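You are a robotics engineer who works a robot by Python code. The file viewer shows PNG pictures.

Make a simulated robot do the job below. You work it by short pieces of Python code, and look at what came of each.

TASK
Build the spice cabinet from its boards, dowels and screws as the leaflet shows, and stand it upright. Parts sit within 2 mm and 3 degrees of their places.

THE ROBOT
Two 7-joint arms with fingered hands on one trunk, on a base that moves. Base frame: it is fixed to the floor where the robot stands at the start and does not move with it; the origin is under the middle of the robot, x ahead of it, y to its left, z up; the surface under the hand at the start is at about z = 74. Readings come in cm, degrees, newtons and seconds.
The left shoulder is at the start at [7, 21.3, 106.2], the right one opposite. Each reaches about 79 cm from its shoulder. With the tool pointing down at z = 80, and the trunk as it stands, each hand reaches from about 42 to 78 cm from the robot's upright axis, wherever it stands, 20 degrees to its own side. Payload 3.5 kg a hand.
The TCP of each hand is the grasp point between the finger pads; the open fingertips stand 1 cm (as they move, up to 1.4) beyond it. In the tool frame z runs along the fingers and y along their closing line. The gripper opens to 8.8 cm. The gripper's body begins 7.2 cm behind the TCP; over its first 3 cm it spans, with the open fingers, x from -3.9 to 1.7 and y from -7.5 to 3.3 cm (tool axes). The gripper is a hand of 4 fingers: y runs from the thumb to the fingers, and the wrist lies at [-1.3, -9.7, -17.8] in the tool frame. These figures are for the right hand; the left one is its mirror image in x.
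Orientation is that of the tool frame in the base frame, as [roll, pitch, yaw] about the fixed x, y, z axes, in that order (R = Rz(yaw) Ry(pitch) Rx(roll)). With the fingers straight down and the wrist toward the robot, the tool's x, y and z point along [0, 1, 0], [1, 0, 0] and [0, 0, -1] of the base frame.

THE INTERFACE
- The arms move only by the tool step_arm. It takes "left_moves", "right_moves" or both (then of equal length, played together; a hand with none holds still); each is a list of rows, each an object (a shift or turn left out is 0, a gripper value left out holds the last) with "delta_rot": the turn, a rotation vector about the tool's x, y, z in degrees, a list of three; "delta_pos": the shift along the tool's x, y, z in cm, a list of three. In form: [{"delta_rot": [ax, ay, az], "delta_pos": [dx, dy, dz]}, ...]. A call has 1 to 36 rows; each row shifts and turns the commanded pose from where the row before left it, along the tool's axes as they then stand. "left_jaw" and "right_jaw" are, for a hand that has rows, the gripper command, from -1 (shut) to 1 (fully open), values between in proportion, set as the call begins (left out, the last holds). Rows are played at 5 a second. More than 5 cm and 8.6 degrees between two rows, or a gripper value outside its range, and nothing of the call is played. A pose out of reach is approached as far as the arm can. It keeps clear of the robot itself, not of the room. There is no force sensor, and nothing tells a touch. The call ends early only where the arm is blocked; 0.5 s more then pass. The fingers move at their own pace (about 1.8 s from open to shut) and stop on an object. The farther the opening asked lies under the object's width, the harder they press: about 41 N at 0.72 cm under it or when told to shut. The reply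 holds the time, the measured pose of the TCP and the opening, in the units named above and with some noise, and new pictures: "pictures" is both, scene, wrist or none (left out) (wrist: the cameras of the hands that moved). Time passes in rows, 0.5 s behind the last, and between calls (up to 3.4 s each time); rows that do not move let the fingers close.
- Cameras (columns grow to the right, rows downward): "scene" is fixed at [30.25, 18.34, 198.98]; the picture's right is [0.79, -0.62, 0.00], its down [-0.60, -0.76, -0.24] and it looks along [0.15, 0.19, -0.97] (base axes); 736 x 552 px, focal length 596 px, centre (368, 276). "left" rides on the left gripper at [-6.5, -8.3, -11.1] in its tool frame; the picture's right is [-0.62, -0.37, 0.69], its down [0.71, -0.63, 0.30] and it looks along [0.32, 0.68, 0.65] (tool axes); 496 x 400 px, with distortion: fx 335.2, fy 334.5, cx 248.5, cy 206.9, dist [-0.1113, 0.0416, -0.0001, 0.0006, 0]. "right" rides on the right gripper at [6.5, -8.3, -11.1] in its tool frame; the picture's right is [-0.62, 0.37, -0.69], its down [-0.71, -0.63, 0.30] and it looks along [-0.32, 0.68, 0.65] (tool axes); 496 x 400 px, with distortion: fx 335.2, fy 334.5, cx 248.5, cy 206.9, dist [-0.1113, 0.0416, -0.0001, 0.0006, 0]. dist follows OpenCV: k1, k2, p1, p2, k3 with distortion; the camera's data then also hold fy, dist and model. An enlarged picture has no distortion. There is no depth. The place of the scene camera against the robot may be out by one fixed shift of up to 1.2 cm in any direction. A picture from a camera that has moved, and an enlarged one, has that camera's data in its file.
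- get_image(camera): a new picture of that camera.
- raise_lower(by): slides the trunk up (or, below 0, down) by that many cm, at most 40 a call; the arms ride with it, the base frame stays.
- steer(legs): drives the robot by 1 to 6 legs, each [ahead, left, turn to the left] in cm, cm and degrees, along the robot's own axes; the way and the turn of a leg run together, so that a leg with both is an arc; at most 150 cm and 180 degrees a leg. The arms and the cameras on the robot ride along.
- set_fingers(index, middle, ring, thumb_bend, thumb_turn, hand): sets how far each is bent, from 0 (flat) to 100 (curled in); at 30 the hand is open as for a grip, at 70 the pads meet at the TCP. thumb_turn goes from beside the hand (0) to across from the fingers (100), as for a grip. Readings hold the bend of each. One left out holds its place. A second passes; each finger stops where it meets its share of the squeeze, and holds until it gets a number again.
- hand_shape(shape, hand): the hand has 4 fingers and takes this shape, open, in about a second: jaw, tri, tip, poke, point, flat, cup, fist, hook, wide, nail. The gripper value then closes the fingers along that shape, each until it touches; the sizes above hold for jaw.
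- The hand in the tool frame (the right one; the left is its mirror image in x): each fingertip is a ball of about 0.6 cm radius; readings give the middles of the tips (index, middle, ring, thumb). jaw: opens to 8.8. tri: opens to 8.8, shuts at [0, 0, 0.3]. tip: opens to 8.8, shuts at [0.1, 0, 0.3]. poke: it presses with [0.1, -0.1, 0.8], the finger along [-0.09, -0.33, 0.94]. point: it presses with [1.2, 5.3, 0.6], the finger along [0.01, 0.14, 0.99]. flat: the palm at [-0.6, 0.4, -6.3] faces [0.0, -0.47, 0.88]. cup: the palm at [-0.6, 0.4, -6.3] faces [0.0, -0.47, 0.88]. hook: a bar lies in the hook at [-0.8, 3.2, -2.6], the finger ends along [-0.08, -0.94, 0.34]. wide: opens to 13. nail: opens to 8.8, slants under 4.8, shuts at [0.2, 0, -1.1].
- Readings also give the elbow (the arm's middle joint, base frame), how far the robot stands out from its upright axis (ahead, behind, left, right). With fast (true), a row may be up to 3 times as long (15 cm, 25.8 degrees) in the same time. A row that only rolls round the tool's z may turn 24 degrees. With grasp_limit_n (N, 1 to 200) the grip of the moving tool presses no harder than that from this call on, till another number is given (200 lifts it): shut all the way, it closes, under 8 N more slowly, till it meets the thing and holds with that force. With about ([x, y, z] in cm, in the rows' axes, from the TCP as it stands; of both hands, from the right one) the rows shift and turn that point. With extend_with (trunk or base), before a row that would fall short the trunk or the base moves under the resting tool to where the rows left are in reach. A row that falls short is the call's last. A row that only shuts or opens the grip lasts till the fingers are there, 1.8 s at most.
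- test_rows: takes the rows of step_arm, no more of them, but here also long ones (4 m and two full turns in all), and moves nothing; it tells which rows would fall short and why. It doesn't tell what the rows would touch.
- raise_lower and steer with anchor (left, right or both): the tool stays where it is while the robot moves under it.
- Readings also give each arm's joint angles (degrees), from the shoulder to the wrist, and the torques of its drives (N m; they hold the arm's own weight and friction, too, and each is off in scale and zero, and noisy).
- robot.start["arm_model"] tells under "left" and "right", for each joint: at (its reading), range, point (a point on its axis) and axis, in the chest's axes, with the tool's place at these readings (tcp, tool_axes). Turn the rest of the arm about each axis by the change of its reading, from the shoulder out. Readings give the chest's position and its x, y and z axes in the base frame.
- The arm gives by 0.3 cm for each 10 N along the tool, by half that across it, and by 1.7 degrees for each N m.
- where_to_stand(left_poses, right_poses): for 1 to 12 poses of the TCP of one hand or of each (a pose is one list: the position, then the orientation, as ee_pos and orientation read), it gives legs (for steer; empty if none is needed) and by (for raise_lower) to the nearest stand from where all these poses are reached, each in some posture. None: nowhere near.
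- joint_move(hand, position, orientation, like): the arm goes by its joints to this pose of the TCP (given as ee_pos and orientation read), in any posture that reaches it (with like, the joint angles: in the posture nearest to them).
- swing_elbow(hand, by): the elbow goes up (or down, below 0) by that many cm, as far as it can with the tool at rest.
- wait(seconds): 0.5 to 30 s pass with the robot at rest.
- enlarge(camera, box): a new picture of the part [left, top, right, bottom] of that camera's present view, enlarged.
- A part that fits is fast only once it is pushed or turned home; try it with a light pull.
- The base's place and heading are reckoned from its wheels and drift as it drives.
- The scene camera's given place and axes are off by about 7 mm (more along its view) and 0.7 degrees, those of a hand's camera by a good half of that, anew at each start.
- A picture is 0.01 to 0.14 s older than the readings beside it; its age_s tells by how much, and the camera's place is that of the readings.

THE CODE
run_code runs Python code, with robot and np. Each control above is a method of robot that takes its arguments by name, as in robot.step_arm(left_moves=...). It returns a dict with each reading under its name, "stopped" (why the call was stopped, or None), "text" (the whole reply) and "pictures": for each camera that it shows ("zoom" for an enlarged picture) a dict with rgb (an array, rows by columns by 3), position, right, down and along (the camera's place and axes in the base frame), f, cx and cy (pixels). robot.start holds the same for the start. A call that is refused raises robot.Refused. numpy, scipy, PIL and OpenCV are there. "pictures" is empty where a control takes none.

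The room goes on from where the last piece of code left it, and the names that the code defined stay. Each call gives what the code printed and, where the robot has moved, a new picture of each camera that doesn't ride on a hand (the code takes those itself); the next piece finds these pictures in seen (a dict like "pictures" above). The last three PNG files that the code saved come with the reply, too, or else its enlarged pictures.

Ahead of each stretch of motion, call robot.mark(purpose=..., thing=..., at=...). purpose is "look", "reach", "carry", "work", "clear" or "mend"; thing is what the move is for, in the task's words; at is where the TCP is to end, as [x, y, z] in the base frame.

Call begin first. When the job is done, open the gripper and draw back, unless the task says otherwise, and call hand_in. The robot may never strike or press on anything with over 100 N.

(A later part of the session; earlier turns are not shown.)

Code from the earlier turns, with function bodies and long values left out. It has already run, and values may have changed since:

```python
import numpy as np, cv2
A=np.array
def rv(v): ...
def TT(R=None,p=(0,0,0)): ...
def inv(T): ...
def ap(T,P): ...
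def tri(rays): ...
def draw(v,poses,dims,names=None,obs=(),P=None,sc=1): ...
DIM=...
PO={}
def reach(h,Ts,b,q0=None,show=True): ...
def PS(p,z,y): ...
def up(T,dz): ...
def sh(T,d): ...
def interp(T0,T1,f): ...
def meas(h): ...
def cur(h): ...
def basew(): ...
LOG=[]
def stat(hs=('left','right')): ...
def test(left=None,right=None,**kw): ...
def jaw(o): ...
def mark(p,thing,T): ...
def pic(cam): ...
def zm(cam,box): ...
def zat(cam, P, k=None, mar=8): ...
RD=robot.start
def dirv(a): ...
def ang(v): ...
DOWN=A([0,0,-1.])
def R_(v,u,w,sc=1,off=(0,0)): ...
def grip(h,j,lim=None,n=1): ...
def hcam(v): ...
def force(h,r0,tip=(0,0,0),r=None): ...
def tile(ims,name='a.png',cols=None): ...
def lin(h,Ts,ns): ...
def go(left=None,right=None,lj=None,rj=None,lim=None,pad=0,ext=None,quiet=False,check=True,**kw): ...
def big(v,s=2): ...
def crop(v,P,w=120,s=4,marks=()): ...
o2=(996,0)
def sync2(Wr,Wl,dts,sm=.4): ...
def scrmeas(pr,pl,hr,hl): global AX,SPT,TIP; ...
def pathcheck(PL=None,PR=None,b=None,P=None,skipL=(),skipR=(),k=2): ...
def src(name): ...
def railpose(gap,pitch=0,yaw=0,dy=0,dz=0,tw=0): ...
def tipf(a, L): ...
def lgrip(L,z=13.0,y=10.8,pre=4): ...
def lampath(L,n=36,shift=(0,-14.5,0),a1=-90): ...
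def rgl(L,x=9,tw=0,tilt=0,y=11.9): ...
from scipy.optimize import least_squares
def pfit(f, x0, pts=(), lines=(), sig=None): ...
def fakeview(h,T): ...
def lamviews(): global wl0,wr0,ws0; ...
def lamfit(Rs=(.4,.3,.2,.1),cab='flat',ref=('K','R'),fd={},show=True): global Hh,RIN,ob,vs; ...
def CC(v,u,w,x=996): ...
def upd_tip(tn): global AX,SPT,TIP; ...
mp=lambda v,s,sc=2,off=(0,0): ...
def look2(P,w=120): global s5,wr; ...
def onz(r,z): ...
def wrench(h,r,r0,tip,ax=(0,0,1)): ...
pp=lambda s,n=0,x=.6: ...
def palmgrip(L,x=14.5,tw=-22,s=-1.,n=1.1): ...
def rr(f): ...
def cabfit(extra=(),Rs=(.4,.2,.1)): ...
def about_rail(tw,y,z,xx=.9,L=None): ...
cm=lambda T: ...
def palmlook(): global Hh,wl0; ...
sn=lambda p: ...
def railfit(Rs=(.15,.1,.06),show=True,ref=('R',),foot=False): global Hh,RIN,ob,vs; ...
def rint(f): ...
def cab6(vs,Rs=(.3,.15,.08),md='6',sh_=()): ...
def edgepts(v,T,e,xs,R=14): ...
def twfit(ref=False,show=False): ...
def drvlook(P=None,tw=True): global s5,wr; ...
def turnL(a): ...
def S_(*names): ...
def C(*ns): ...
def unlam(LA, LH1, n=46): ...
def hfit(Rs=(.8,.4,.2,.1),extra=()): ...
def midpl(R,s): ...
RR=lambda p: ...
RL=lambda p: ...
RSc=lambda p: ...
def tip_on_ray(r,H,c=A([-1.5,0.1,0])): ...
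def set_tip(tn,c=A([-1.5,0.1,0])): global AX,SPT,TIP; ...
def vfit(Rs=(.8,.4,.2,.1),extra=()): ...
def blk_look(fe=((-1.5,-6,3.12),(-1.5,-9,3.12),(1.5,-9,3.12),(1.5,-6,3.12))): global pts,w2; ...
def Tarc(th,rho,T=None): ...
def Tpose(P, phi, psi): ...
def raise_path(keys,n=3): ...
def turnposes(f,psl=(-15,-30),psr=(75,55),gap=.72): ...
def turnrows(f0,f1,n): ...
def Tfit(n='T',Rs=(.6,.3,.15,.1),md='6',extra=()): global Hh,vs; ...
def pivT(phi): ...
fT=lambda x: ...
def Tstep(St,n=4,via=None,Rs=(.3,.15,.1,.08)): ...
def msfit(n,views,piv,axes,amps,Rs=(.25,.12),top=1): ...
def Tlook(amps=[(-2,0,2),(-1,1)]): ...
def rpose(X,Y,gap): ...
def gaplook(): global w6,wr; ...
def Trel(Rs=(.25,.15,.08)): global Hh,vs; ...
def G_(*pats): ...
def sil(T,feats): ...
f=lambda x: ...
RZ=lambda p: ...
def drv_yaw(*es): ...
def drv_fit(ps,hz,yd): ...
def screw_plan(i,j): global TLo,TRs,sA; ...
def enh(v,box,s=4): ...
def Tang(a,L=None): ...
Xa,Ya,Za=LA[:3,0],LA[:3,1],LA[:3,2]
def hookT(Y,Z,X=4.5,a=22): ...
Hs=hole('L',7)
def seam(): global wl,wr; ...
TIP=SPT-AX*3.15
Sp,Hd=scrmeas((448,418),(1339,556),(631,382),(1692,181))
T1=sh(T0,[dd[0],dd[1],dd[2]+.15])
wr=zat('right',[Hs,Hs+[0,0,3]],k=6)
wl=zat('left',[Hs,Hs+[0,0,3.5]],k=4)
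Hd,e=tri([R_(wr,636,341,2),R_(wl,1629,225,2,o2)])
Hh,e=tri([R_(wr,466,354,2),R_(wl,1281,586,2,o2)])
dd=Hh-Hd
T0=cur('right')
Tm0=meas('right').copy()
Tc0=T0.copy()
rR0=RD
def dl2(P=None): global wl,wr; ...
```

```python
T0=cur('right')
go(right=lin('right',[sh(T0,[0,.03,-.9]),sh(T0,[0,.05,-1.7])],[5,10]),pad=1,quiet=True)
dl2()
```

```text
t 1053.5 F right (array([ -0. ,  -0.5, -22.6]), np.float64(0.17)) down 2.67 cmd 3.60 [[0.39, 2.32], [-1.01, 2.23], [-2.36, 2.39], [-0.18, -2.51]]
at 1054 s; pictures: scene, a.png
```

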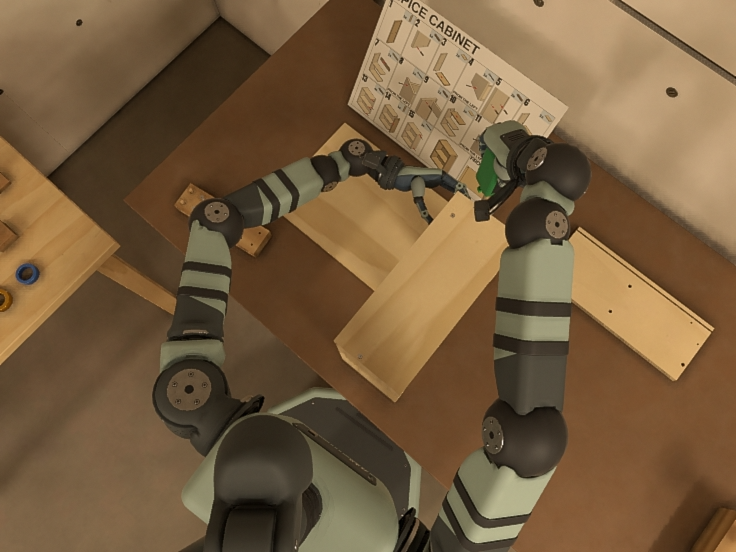

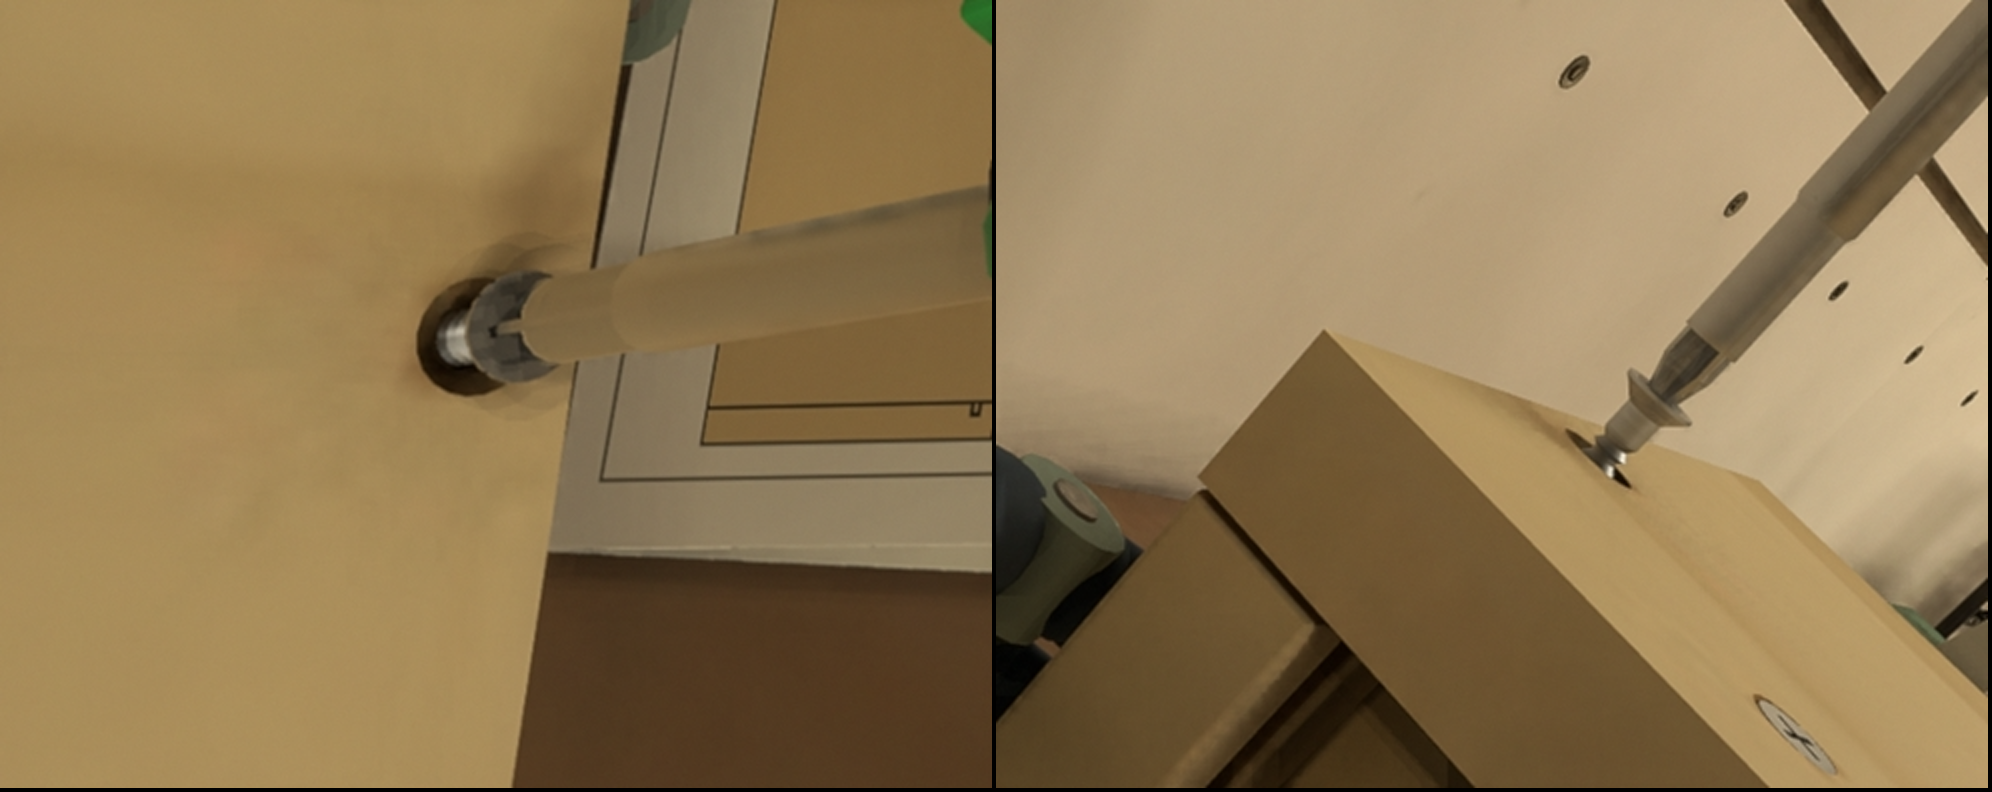

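```python
T0=cur('right')
go(right=lin('right',[sh(T0,[-.03,.03,-1.0])],[11]),pad=2,quiet=True)
dl2()
```

```text
t 1061.2 F right (array([ -1.2,  -2.2, -24.2]), np.float64(0.29)) down 3.52 cmd 4.60 [[0.53, 2.02], [-0.77, 2.33], [-2.21, 2.86], [-1.27, -2.47]]
at 1062 s; pictures: scene, a.png
```

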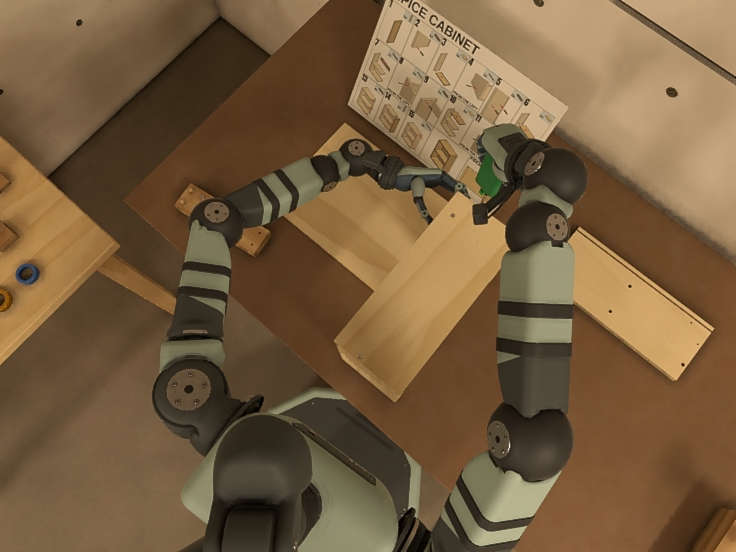

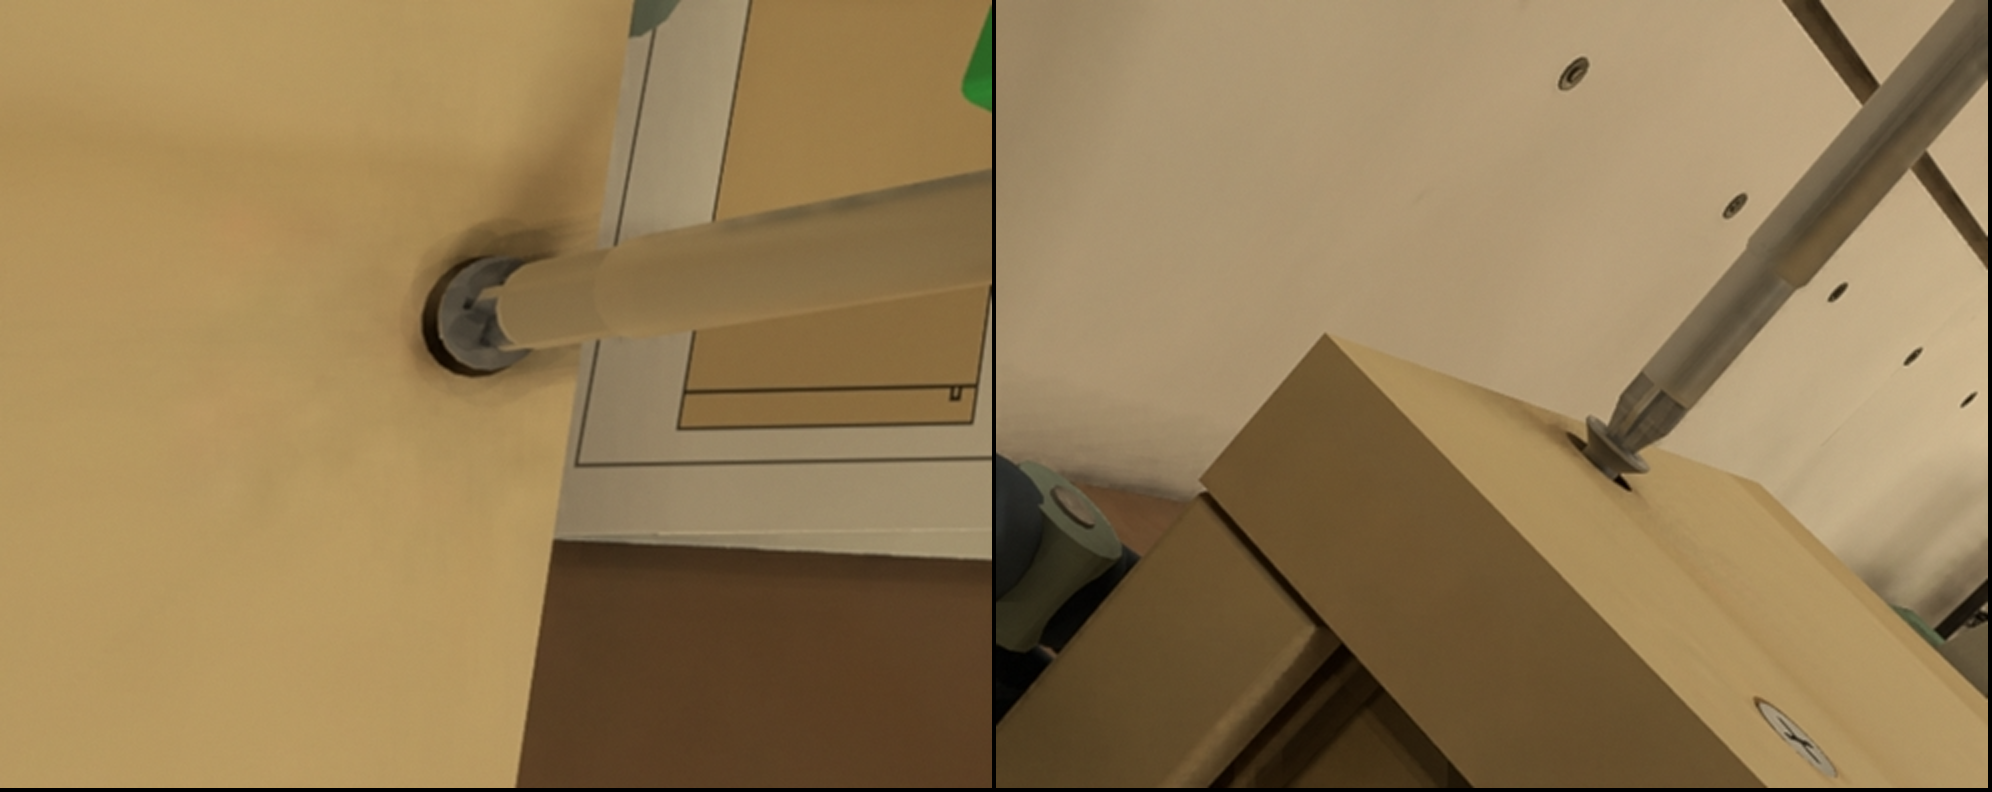

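```python
w2=pic('right');print(RD['right_bend'],RD['right_fingertips'],RD['time_s'])
tile([big(w2),big(zat('left',[Hs+[0,0,8],Hs+[0,0,1]],k=1.5))],'a.png')
for k in LOG[-4:]: print(k['time_s'],k['right_fingertips'],k['right_bend'])
```

```text
[58.0, 54.0, 50.0, 60.0, 100.0] [[0.53, 2.02, 0.31], [-0.77, 2.33, 0.22], [-2.21, 2.86, -0.02], [-1.27, -2.47, 0.0]] 1061.2
1047.8 [[0.32, 2.31, 0.34], [-1.05, 2.19, 0.29], [-2.46, 2.2, 0.04], [-0.18, -2.51, 0.2]] [55.0, 55.0, 56.0, 60.0, 100.0]
1050.1 [[0.32, 2.31, 0.34], [-1.05, 2.19, 0.29], [-2.5, 2.22, -0.1], [-0.18, -2.51, 0.2]] [55.0, 55.0, 56.0, 60.0, 100.0]
1053.5 [[0.39, 2.32, 0.3], [-1.01, 2.23, 0.25], [-2.36, 2.39, 0.04], [-0.18, -2.51, 0.2]] [55.0, 55.0, 55.0, 60.0, 100.0]
1061.2 [[0.53, 2.02, 0.31], [-0.77, 2.33, 0.22], [-2.21, 2.86, -0.02], [-1.27, -2.47, 0.0]] [58.0, 54.0, 50.0, 60.0, 100.0]
at 1063 s; pictures: a.png
```

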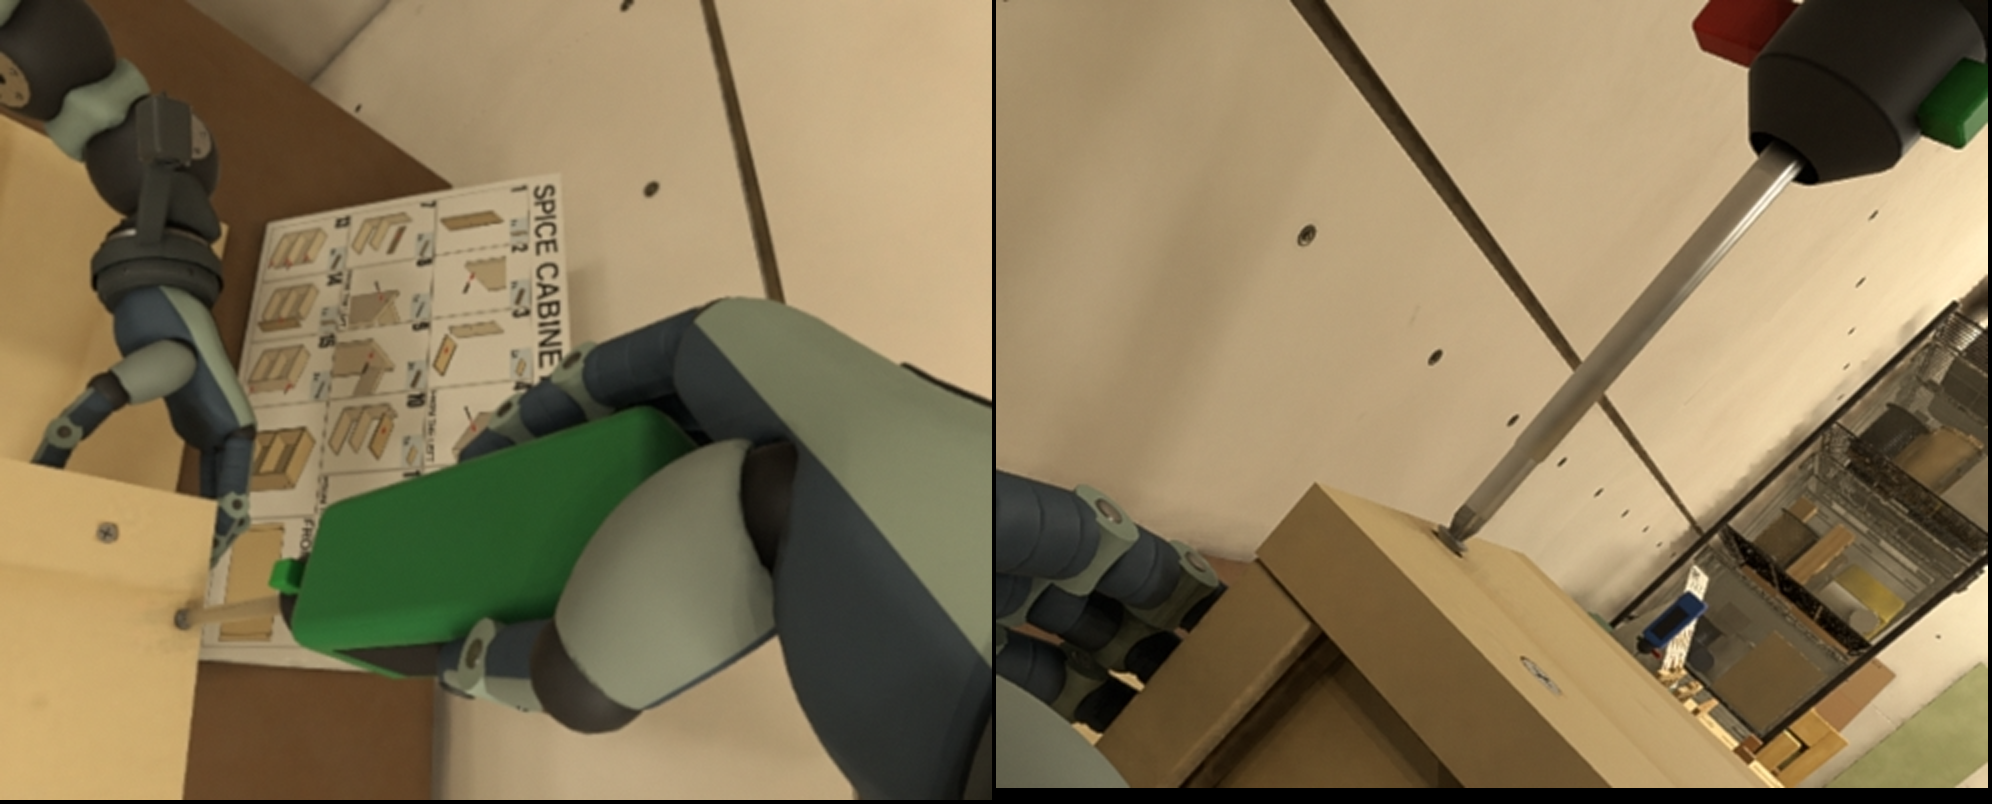

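```python
wz=zm('right',[120,190,360,383]);RZ=lambda p:R_(wz,*p,2)
tile([big(wz)],'a.png');print(wrench('right',RD,rR0,TIP))
H=hcam(wz);print(H[:3,3],ang(H[:3,1]))
```

```text
(array([ -1.2,  -2.2, -24.2]), np.float64(0.29), np.float64(0.02), array([528.2]))
[ 72.83010485  23.2619132  117.18657166] 58.87580533290322
at 1063 s; pictures: a.png
```

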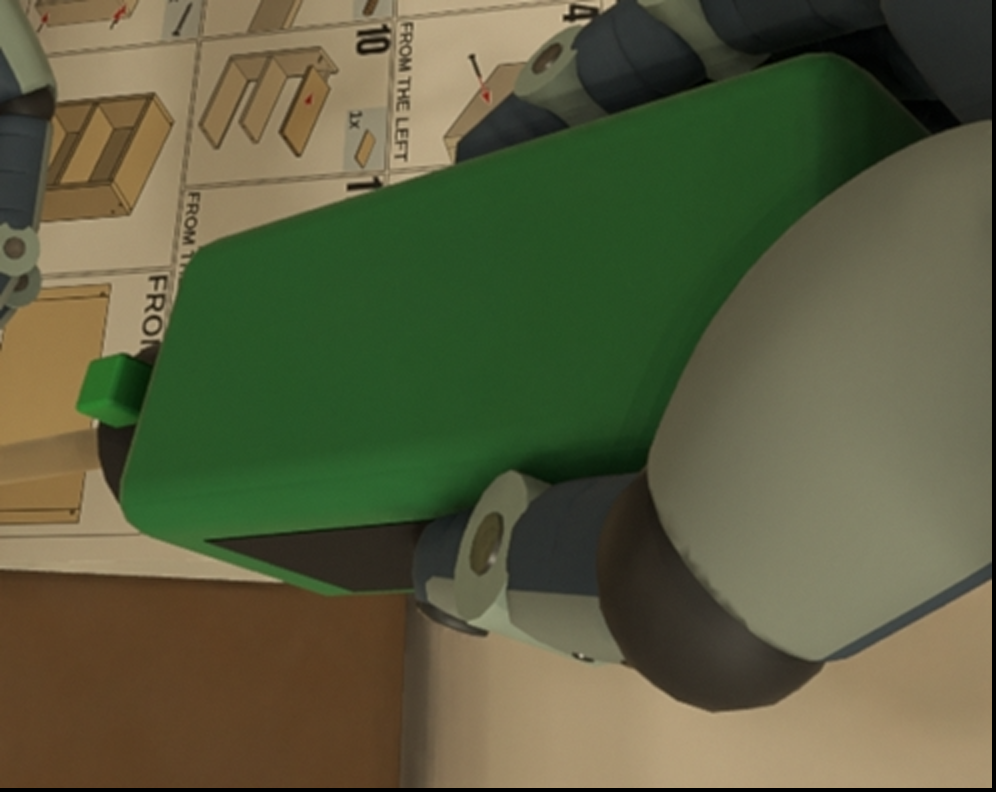

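```python
yd=drv_yaw(((205,541),(352,591)))
def drv_fit2(ps,tip,yd,extra=()):
    Fs=[RZ(p) for p in ps]+list(extra)
    f=lambda x:TT(None,tip)@TT(rv([x[0],x[1],0]))@PS([0,0,22.3+x[3]],DOWN,dirv(x[2]-90))
    s=least_squares(lambda x:np.r_[sil(f(x),Fs)/.03,x[:2]/3,(x[2]-yd)/2.5,x[3]/.3],[0,0,yd,0]);print(s.x.round(2),s.fun.round(1));D=f(s.x);print((inv(hcam(wz))@D).round(2));return D,s.x[2]
Db,yd=drv_fit2(((215,243),(500,150),(790,60),(175,305),(130,460),(125,515),(280,581),(400,593),(900,110)),Hs+[0,0,-.05],yd)
GL=PS(ap(Db,[0,0,7.6]),dirv(yd-180),dirv(yd-90))@TT(None,[0,0,-.6]);print(GL.round(2))
T0l=cur('left');T0r=cur('right')
Wl=[sh(T0l,Za*1+Ya*1.5),sh(T0l,Za*1+Ya*5+[0,0,3]),interp(sh(T0l,Ya*5),GL@TT(None,[0,0,-7]),.8),GL@TT(None,[0,0,-5.5]),GL@TT(None,[0,0,-3])]
Wr=[up(T0r,.55)]*5
PR,PL=sync2(Wr,Wl,[.4,.5,.9,.5,.4]);pathcheck(PL,PR,k=2);test(left=np.r_[PL,[GL]])
reach('left',[GL],basew(),RD['left_joint angles'])
print(ap(inv(Db)@GL,[[-.5,3.7,.28],[2.3,3.7,0],[0,-3.75,.22]]).round(1),ap(inv(Db)@H,RD['right_fingertips']).round(1))
tile([big(draw(wz,{'drv':Db},DIM,['drv']))],'a.png')
```

```text
yaw [78.1] hand 58.9
[-1.85  1.67 78.3  -0.37] [ 4.5  0.6 -3.6  0.7  0.8 -1.  -0.4  0.1 -0.1 -0.6  0.6  0.1 -1.2]
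[[ 0.33 -0.94  0.05 -1.51]
 [ 0.94  0.33 -0.06  0.38]
 [ 0.03  0.07  1.   -5.09]
 [ 0.    0.    0.    1.  ]]
[[  0.     0.98  -0.2   73.98]
 [  0.    -0.2   -0.98  23.21]
 [ -1.     0.     0.   114.75]
 [  0.     0.     0.     1.  ]]
margin L [60, 55, 51, 50, 52, 54, 56, 57, 58]
margin R [19, 18, 18, 18, 18, 18, 18, 18, 18]
world L [0, 1, 3, 4, 7, 10, 12, 12, 12]
world R [0, 0, 0, 0, 0, 0, 0, 0, 0]
pair [3, 4, 6, 7, 5, 4, 2, 1, 1]
17 rows: every row is in reach
left fingertips at the last pose, as now bent (base frame): [[71.8, 34.4, 114.6], [71.8, 34.4, 113.1], [71.8, 34.7, 111.8], [64.5, 34.8, 114.2]]
 q [101.  42.  76.  79. -11. -33.  12.] err 0.0 mar 65 elb [ 41.  55. 114.] wr [ 68.  43. 113.]
[[ 0.3  3.7  7. ]
 [ 0.7  3.7  9.8]
 [ 0.4 -3.7  7.7]] [[ 2.4 -1.   5.4]
 [ 2.3  0.3  5.2]
 [ 2.3  1.8  4.9]
 [-2.4 -0.8  5.2]]
at 1063 s; pictures: scene, a.png
```

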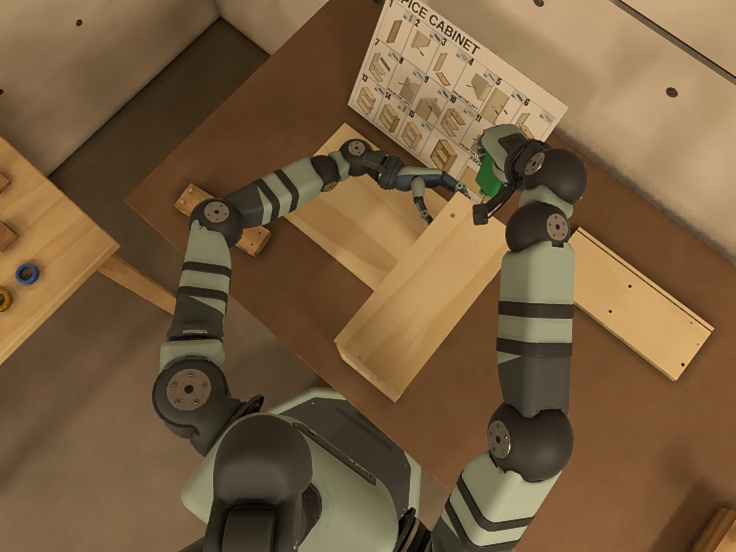

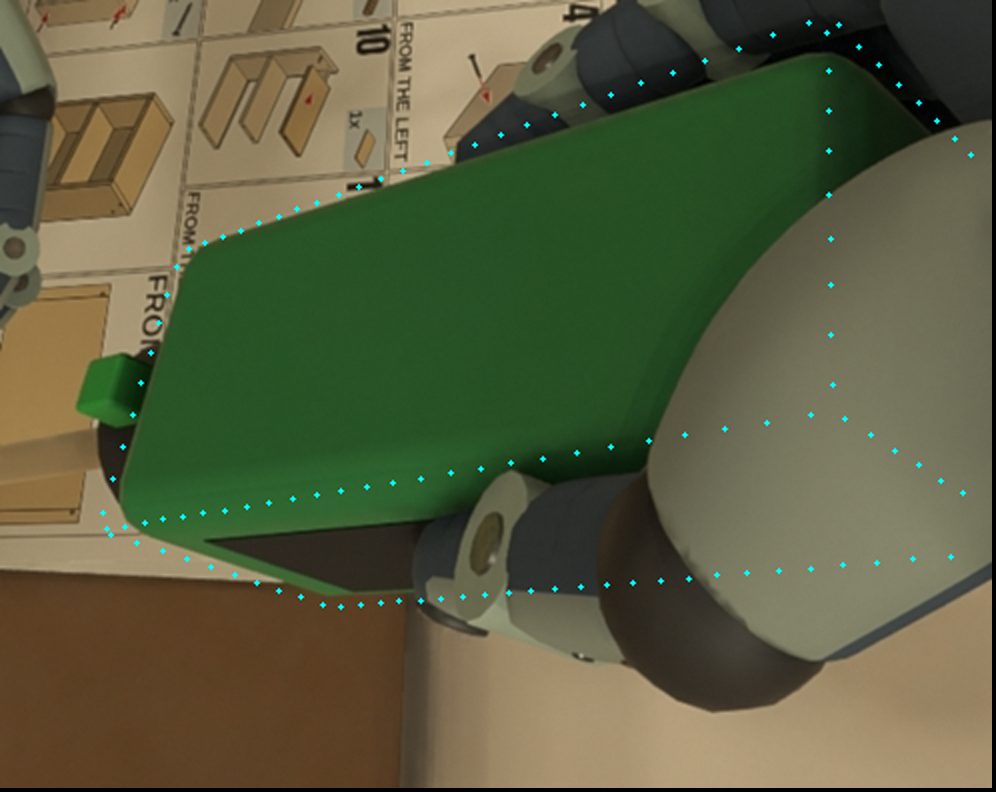

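```python
mark('work','steady the powered screwdriver against the torque',GL)
go(left=PL,right=PR,lj=jaw(6.4))
print(wrench('right',RD,rR0,TIP)[:2],RD['right_fingertips'])
wz=zm('right',[120,190,360,383]);a=pic('left')
tile([big(draw(wz,{'drv':Db},DIM,['drv'])),big(draw(a,{'drv':Db},DIM,['drv']))],'a.png');print(ap(inv(Db)@hcam(a),RD['left_fingertips']).round(2))
```

```text
left t 1068 p [ 74.89  25.61 114.17] dp [ 0.3  -0.55 -0.58] dr [ 0.16  0.68 -0.64] open 6.45 q [97, 42, 85, 74, -3, -40, 6] elb [ 41.  55. 112.]
right t 1068 p [ 72.93  23.23 117.28] dp [-0.07 -0.07  0.44] dr [ 0.24 -0.52  0.48] open 2.72 q [139, -4, 45, 49, 26, -57, -50] elb [ 44.  -2. 130.]
(array([ -1.7,  -2.2, -11. ]), np.float64(0.07)) [[0.53, 2.02, 0.31], [-0.87, 2.47, 0.21], [-2.3, 2.98, -0.01], [-1.27, -2.47, 0.0]]
[[ 2.8   4.09  7.31]
 [ 2.85  4.12  8.81]
 [ 3.32  4.11 10.14]
 [ 2.96 -3.47  7.88]]
at 1068 s; pictures: scene, a.png
```

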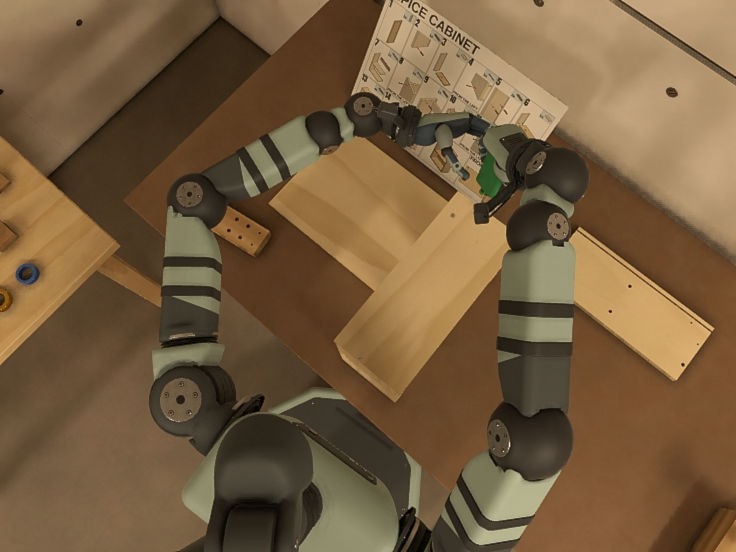

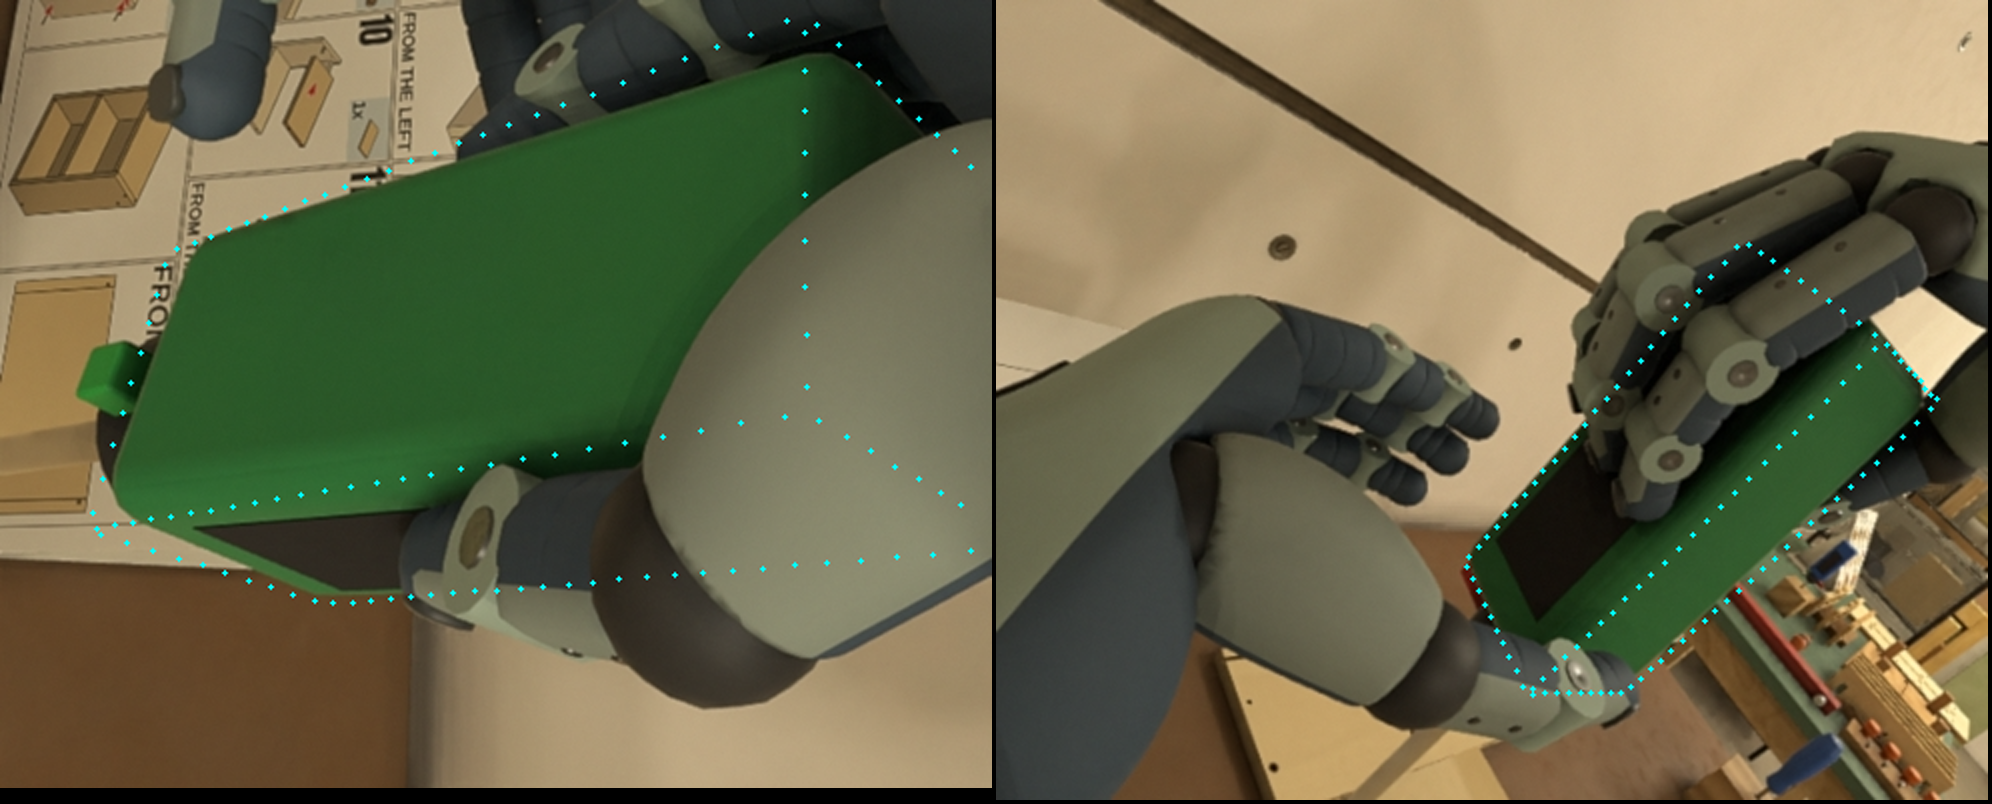

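```python
tp=ap(inv(Db)@hcam(a),RD['left_fingertips']);dv=Db[:3,:3]@A([.25-tp[:,0].mean(),-(tp[:3,1].mean()+tp[3,1])/2,-.55])
T1=sh(cur('left'),dv);go(left=lin('left',[T1],[5]),quiet=True)
rL0=RD;grip('left',-1,36,n=8)
print('left F',force('left',rL0),'right',wrench('right',RD,rR0,TIP)[:2],RD['right_fingertips'])
wr=zat('right',[Hs,Hs+[0,0,2]],k=6);a=pic('left');tile([big(wr),big(draw(a,{'drv':Db},DIM,['drv']))],'a.png');print(ap(inv(Db)@hcam(a),RD['left_fingertips']).round(2))
```

```text
left open 2.87 [[-0.03, 2.41, 0.34], [1.07, 2.55, 0.26], [2.49, 2.37, -0.06], [0.13, -2.28, 0.23]] [53.0, 53.0, 54.0, 59.0, 100.0]
left F [-2.1  0.7 -3.6] right (array([ -1.2,  -2.2, -11.1]), np.float64(0.19)) [[0.53, 2.02, 0.31], [-0.87, 2.47, 0.21], [-2.3, 3.01, -0.01], [-1.43, -2.39, 0.04]]
[[ 0.08  2.62  7.38]
 [ 0.2   2.79  8.47]
 [ 0.57  2.64  9.88]
 [ 0.23 -2.06  7.63]]
at 1072 s; pictures: scene, a.png
```

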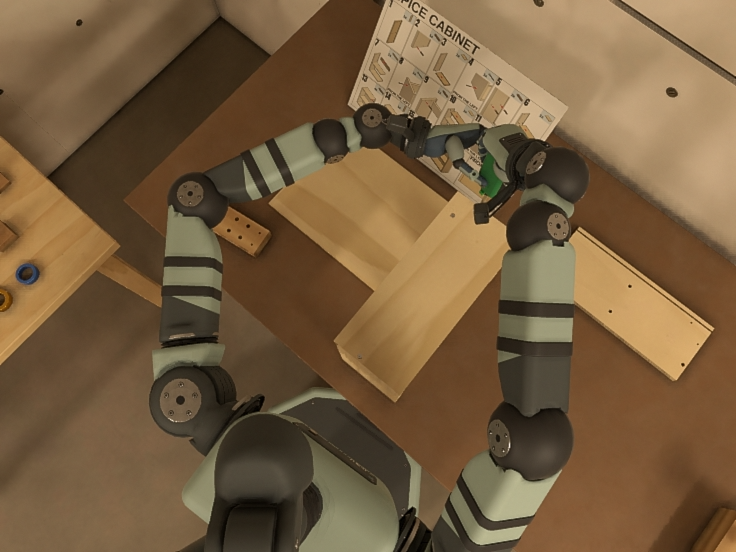

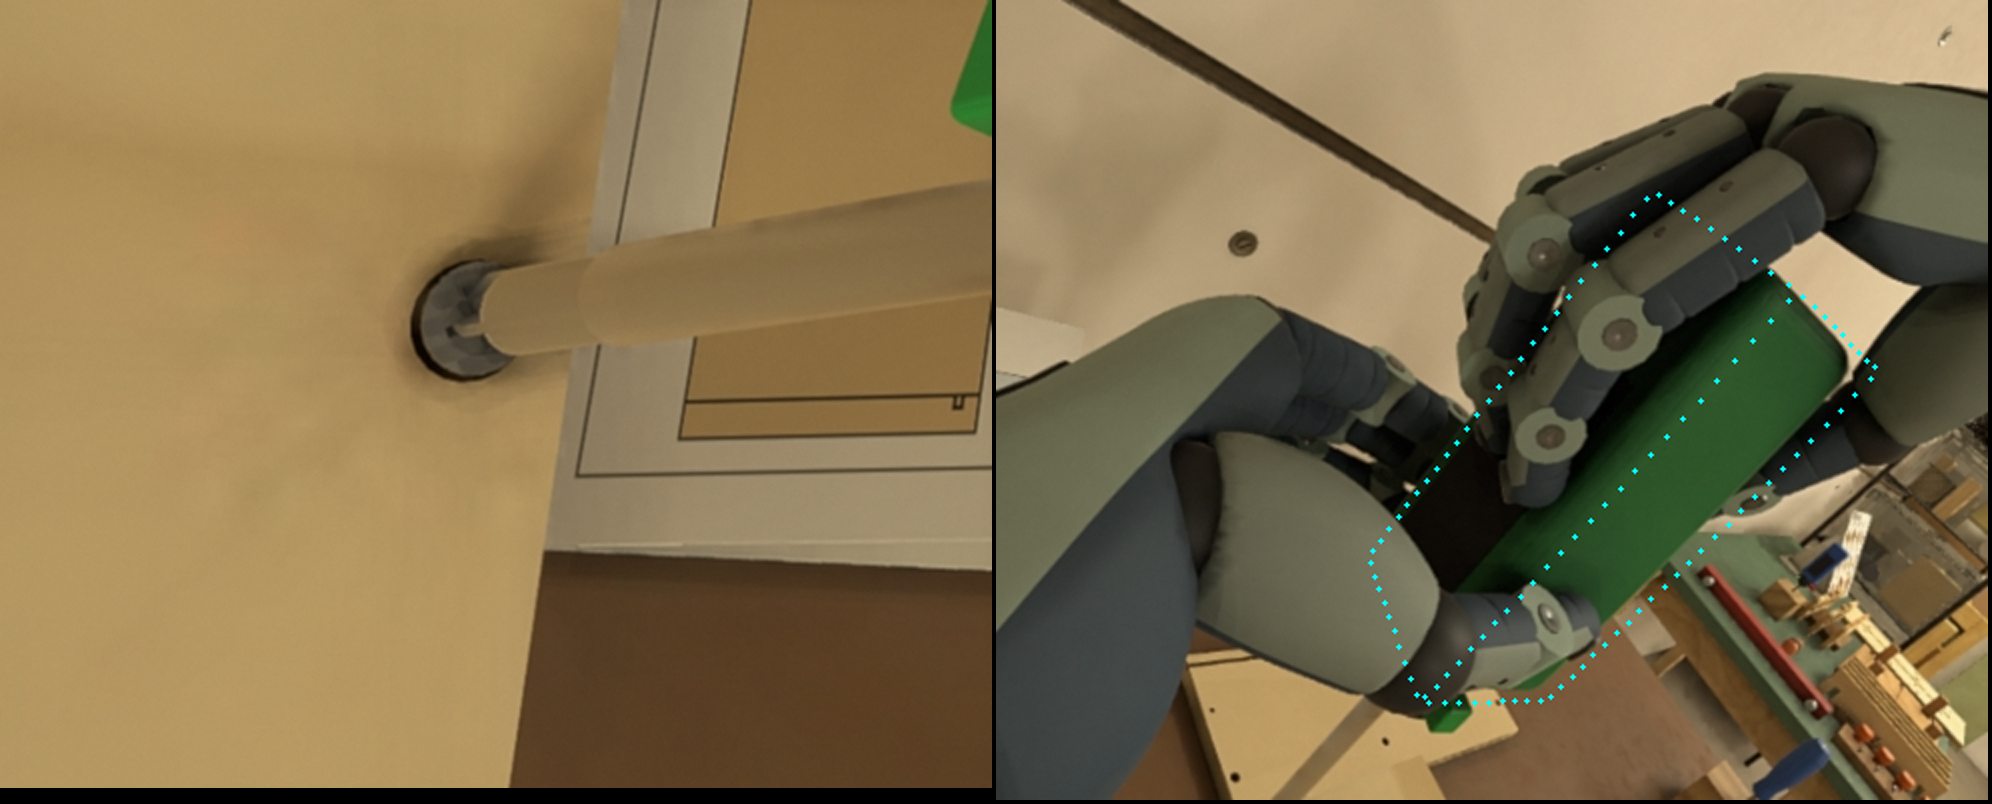

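```python
mark('work','screw into the top',up(cur('right'),-.7))
def both_press(d,n=4,pad=3,P=None):
    global wr
    P=Hs if P is None else P
    go(left=lin('left',[up(cur('left'),-d)],[n]),right=lin('right',[up(cur('right'),-d)],[n]),pad=pad,quiet=True)
    print('t',RD['time_s'],'left F',force('left',rL0),'right',wrench('right',RD,rR0,TIP)[:2],'down %.2f'%(Tm0[2,3]-meas('right')[2,3]),A(RD['right_fingertips'])[:,:2].tolist())
    wr=zat('right',[P,P+[0,0,2]],k=6)
both_press(.6);s5=zat('scene',Hs,k=6)
tile([big(wr),crop(s5,Hs,w=120,s=4)],'a.png')
```

```text
t 1073.7 left F [-4.2 -0.6 -5.5] right (array([ -0.6,  -2.5, -18.8]), np.float64(0.31)) down 3.77 [[0.53, 2.02], [-0.72, 2.51], [-2.23, 3.03], [-1.45, -2.36]]
at 1075 s; pictures: scene, a.png
```

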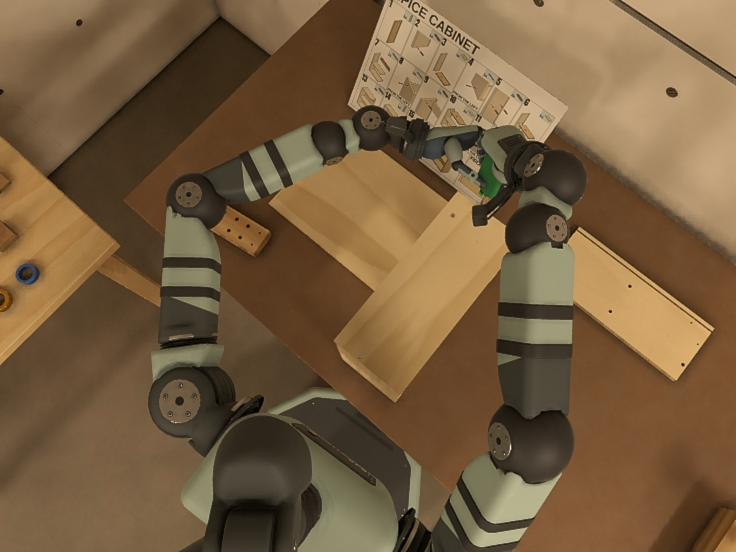

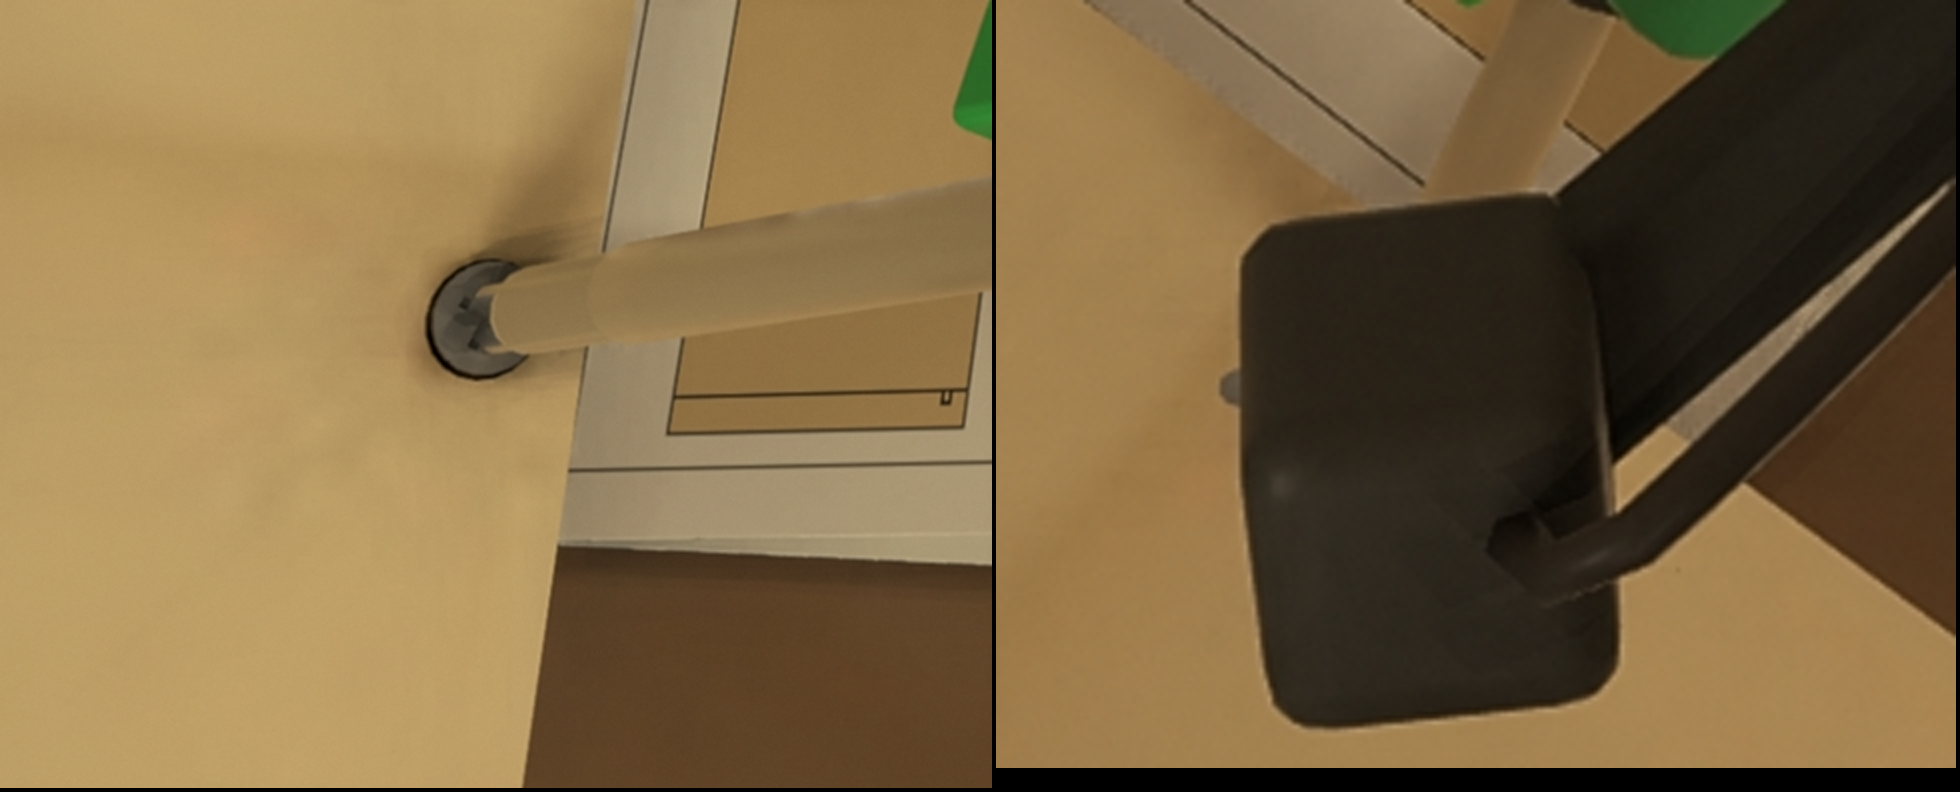

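```python
w_prev=wr
both_press(.35,n=3,pad=4);print('left',wrench('left',RD,rL0,[0,0,.5],(1,0,0))[:2])
w_a=wr;w_b=zat('right',[Hs,Hs+[0,0,2]],k=6)
tile([enh(w_a,(380,220,620,420),4),enh(w_b,(380,220,620,420),4)],'a.png')
```

```text
t 1077.0 left F [-3.9  0.  -9.7] right (array([ -0.7,  -3.2, -20.4]), np.float64(0.43)) down 4.11 [[0.15, 1.97], [-0.95, 2.46], [-2.33, 2.99], [-1.73, -2.44]]
left (array([-0.8, -0.8, -9.4]), np.float64(0.52))
at 1077 s; pictures: scene, a.png
```

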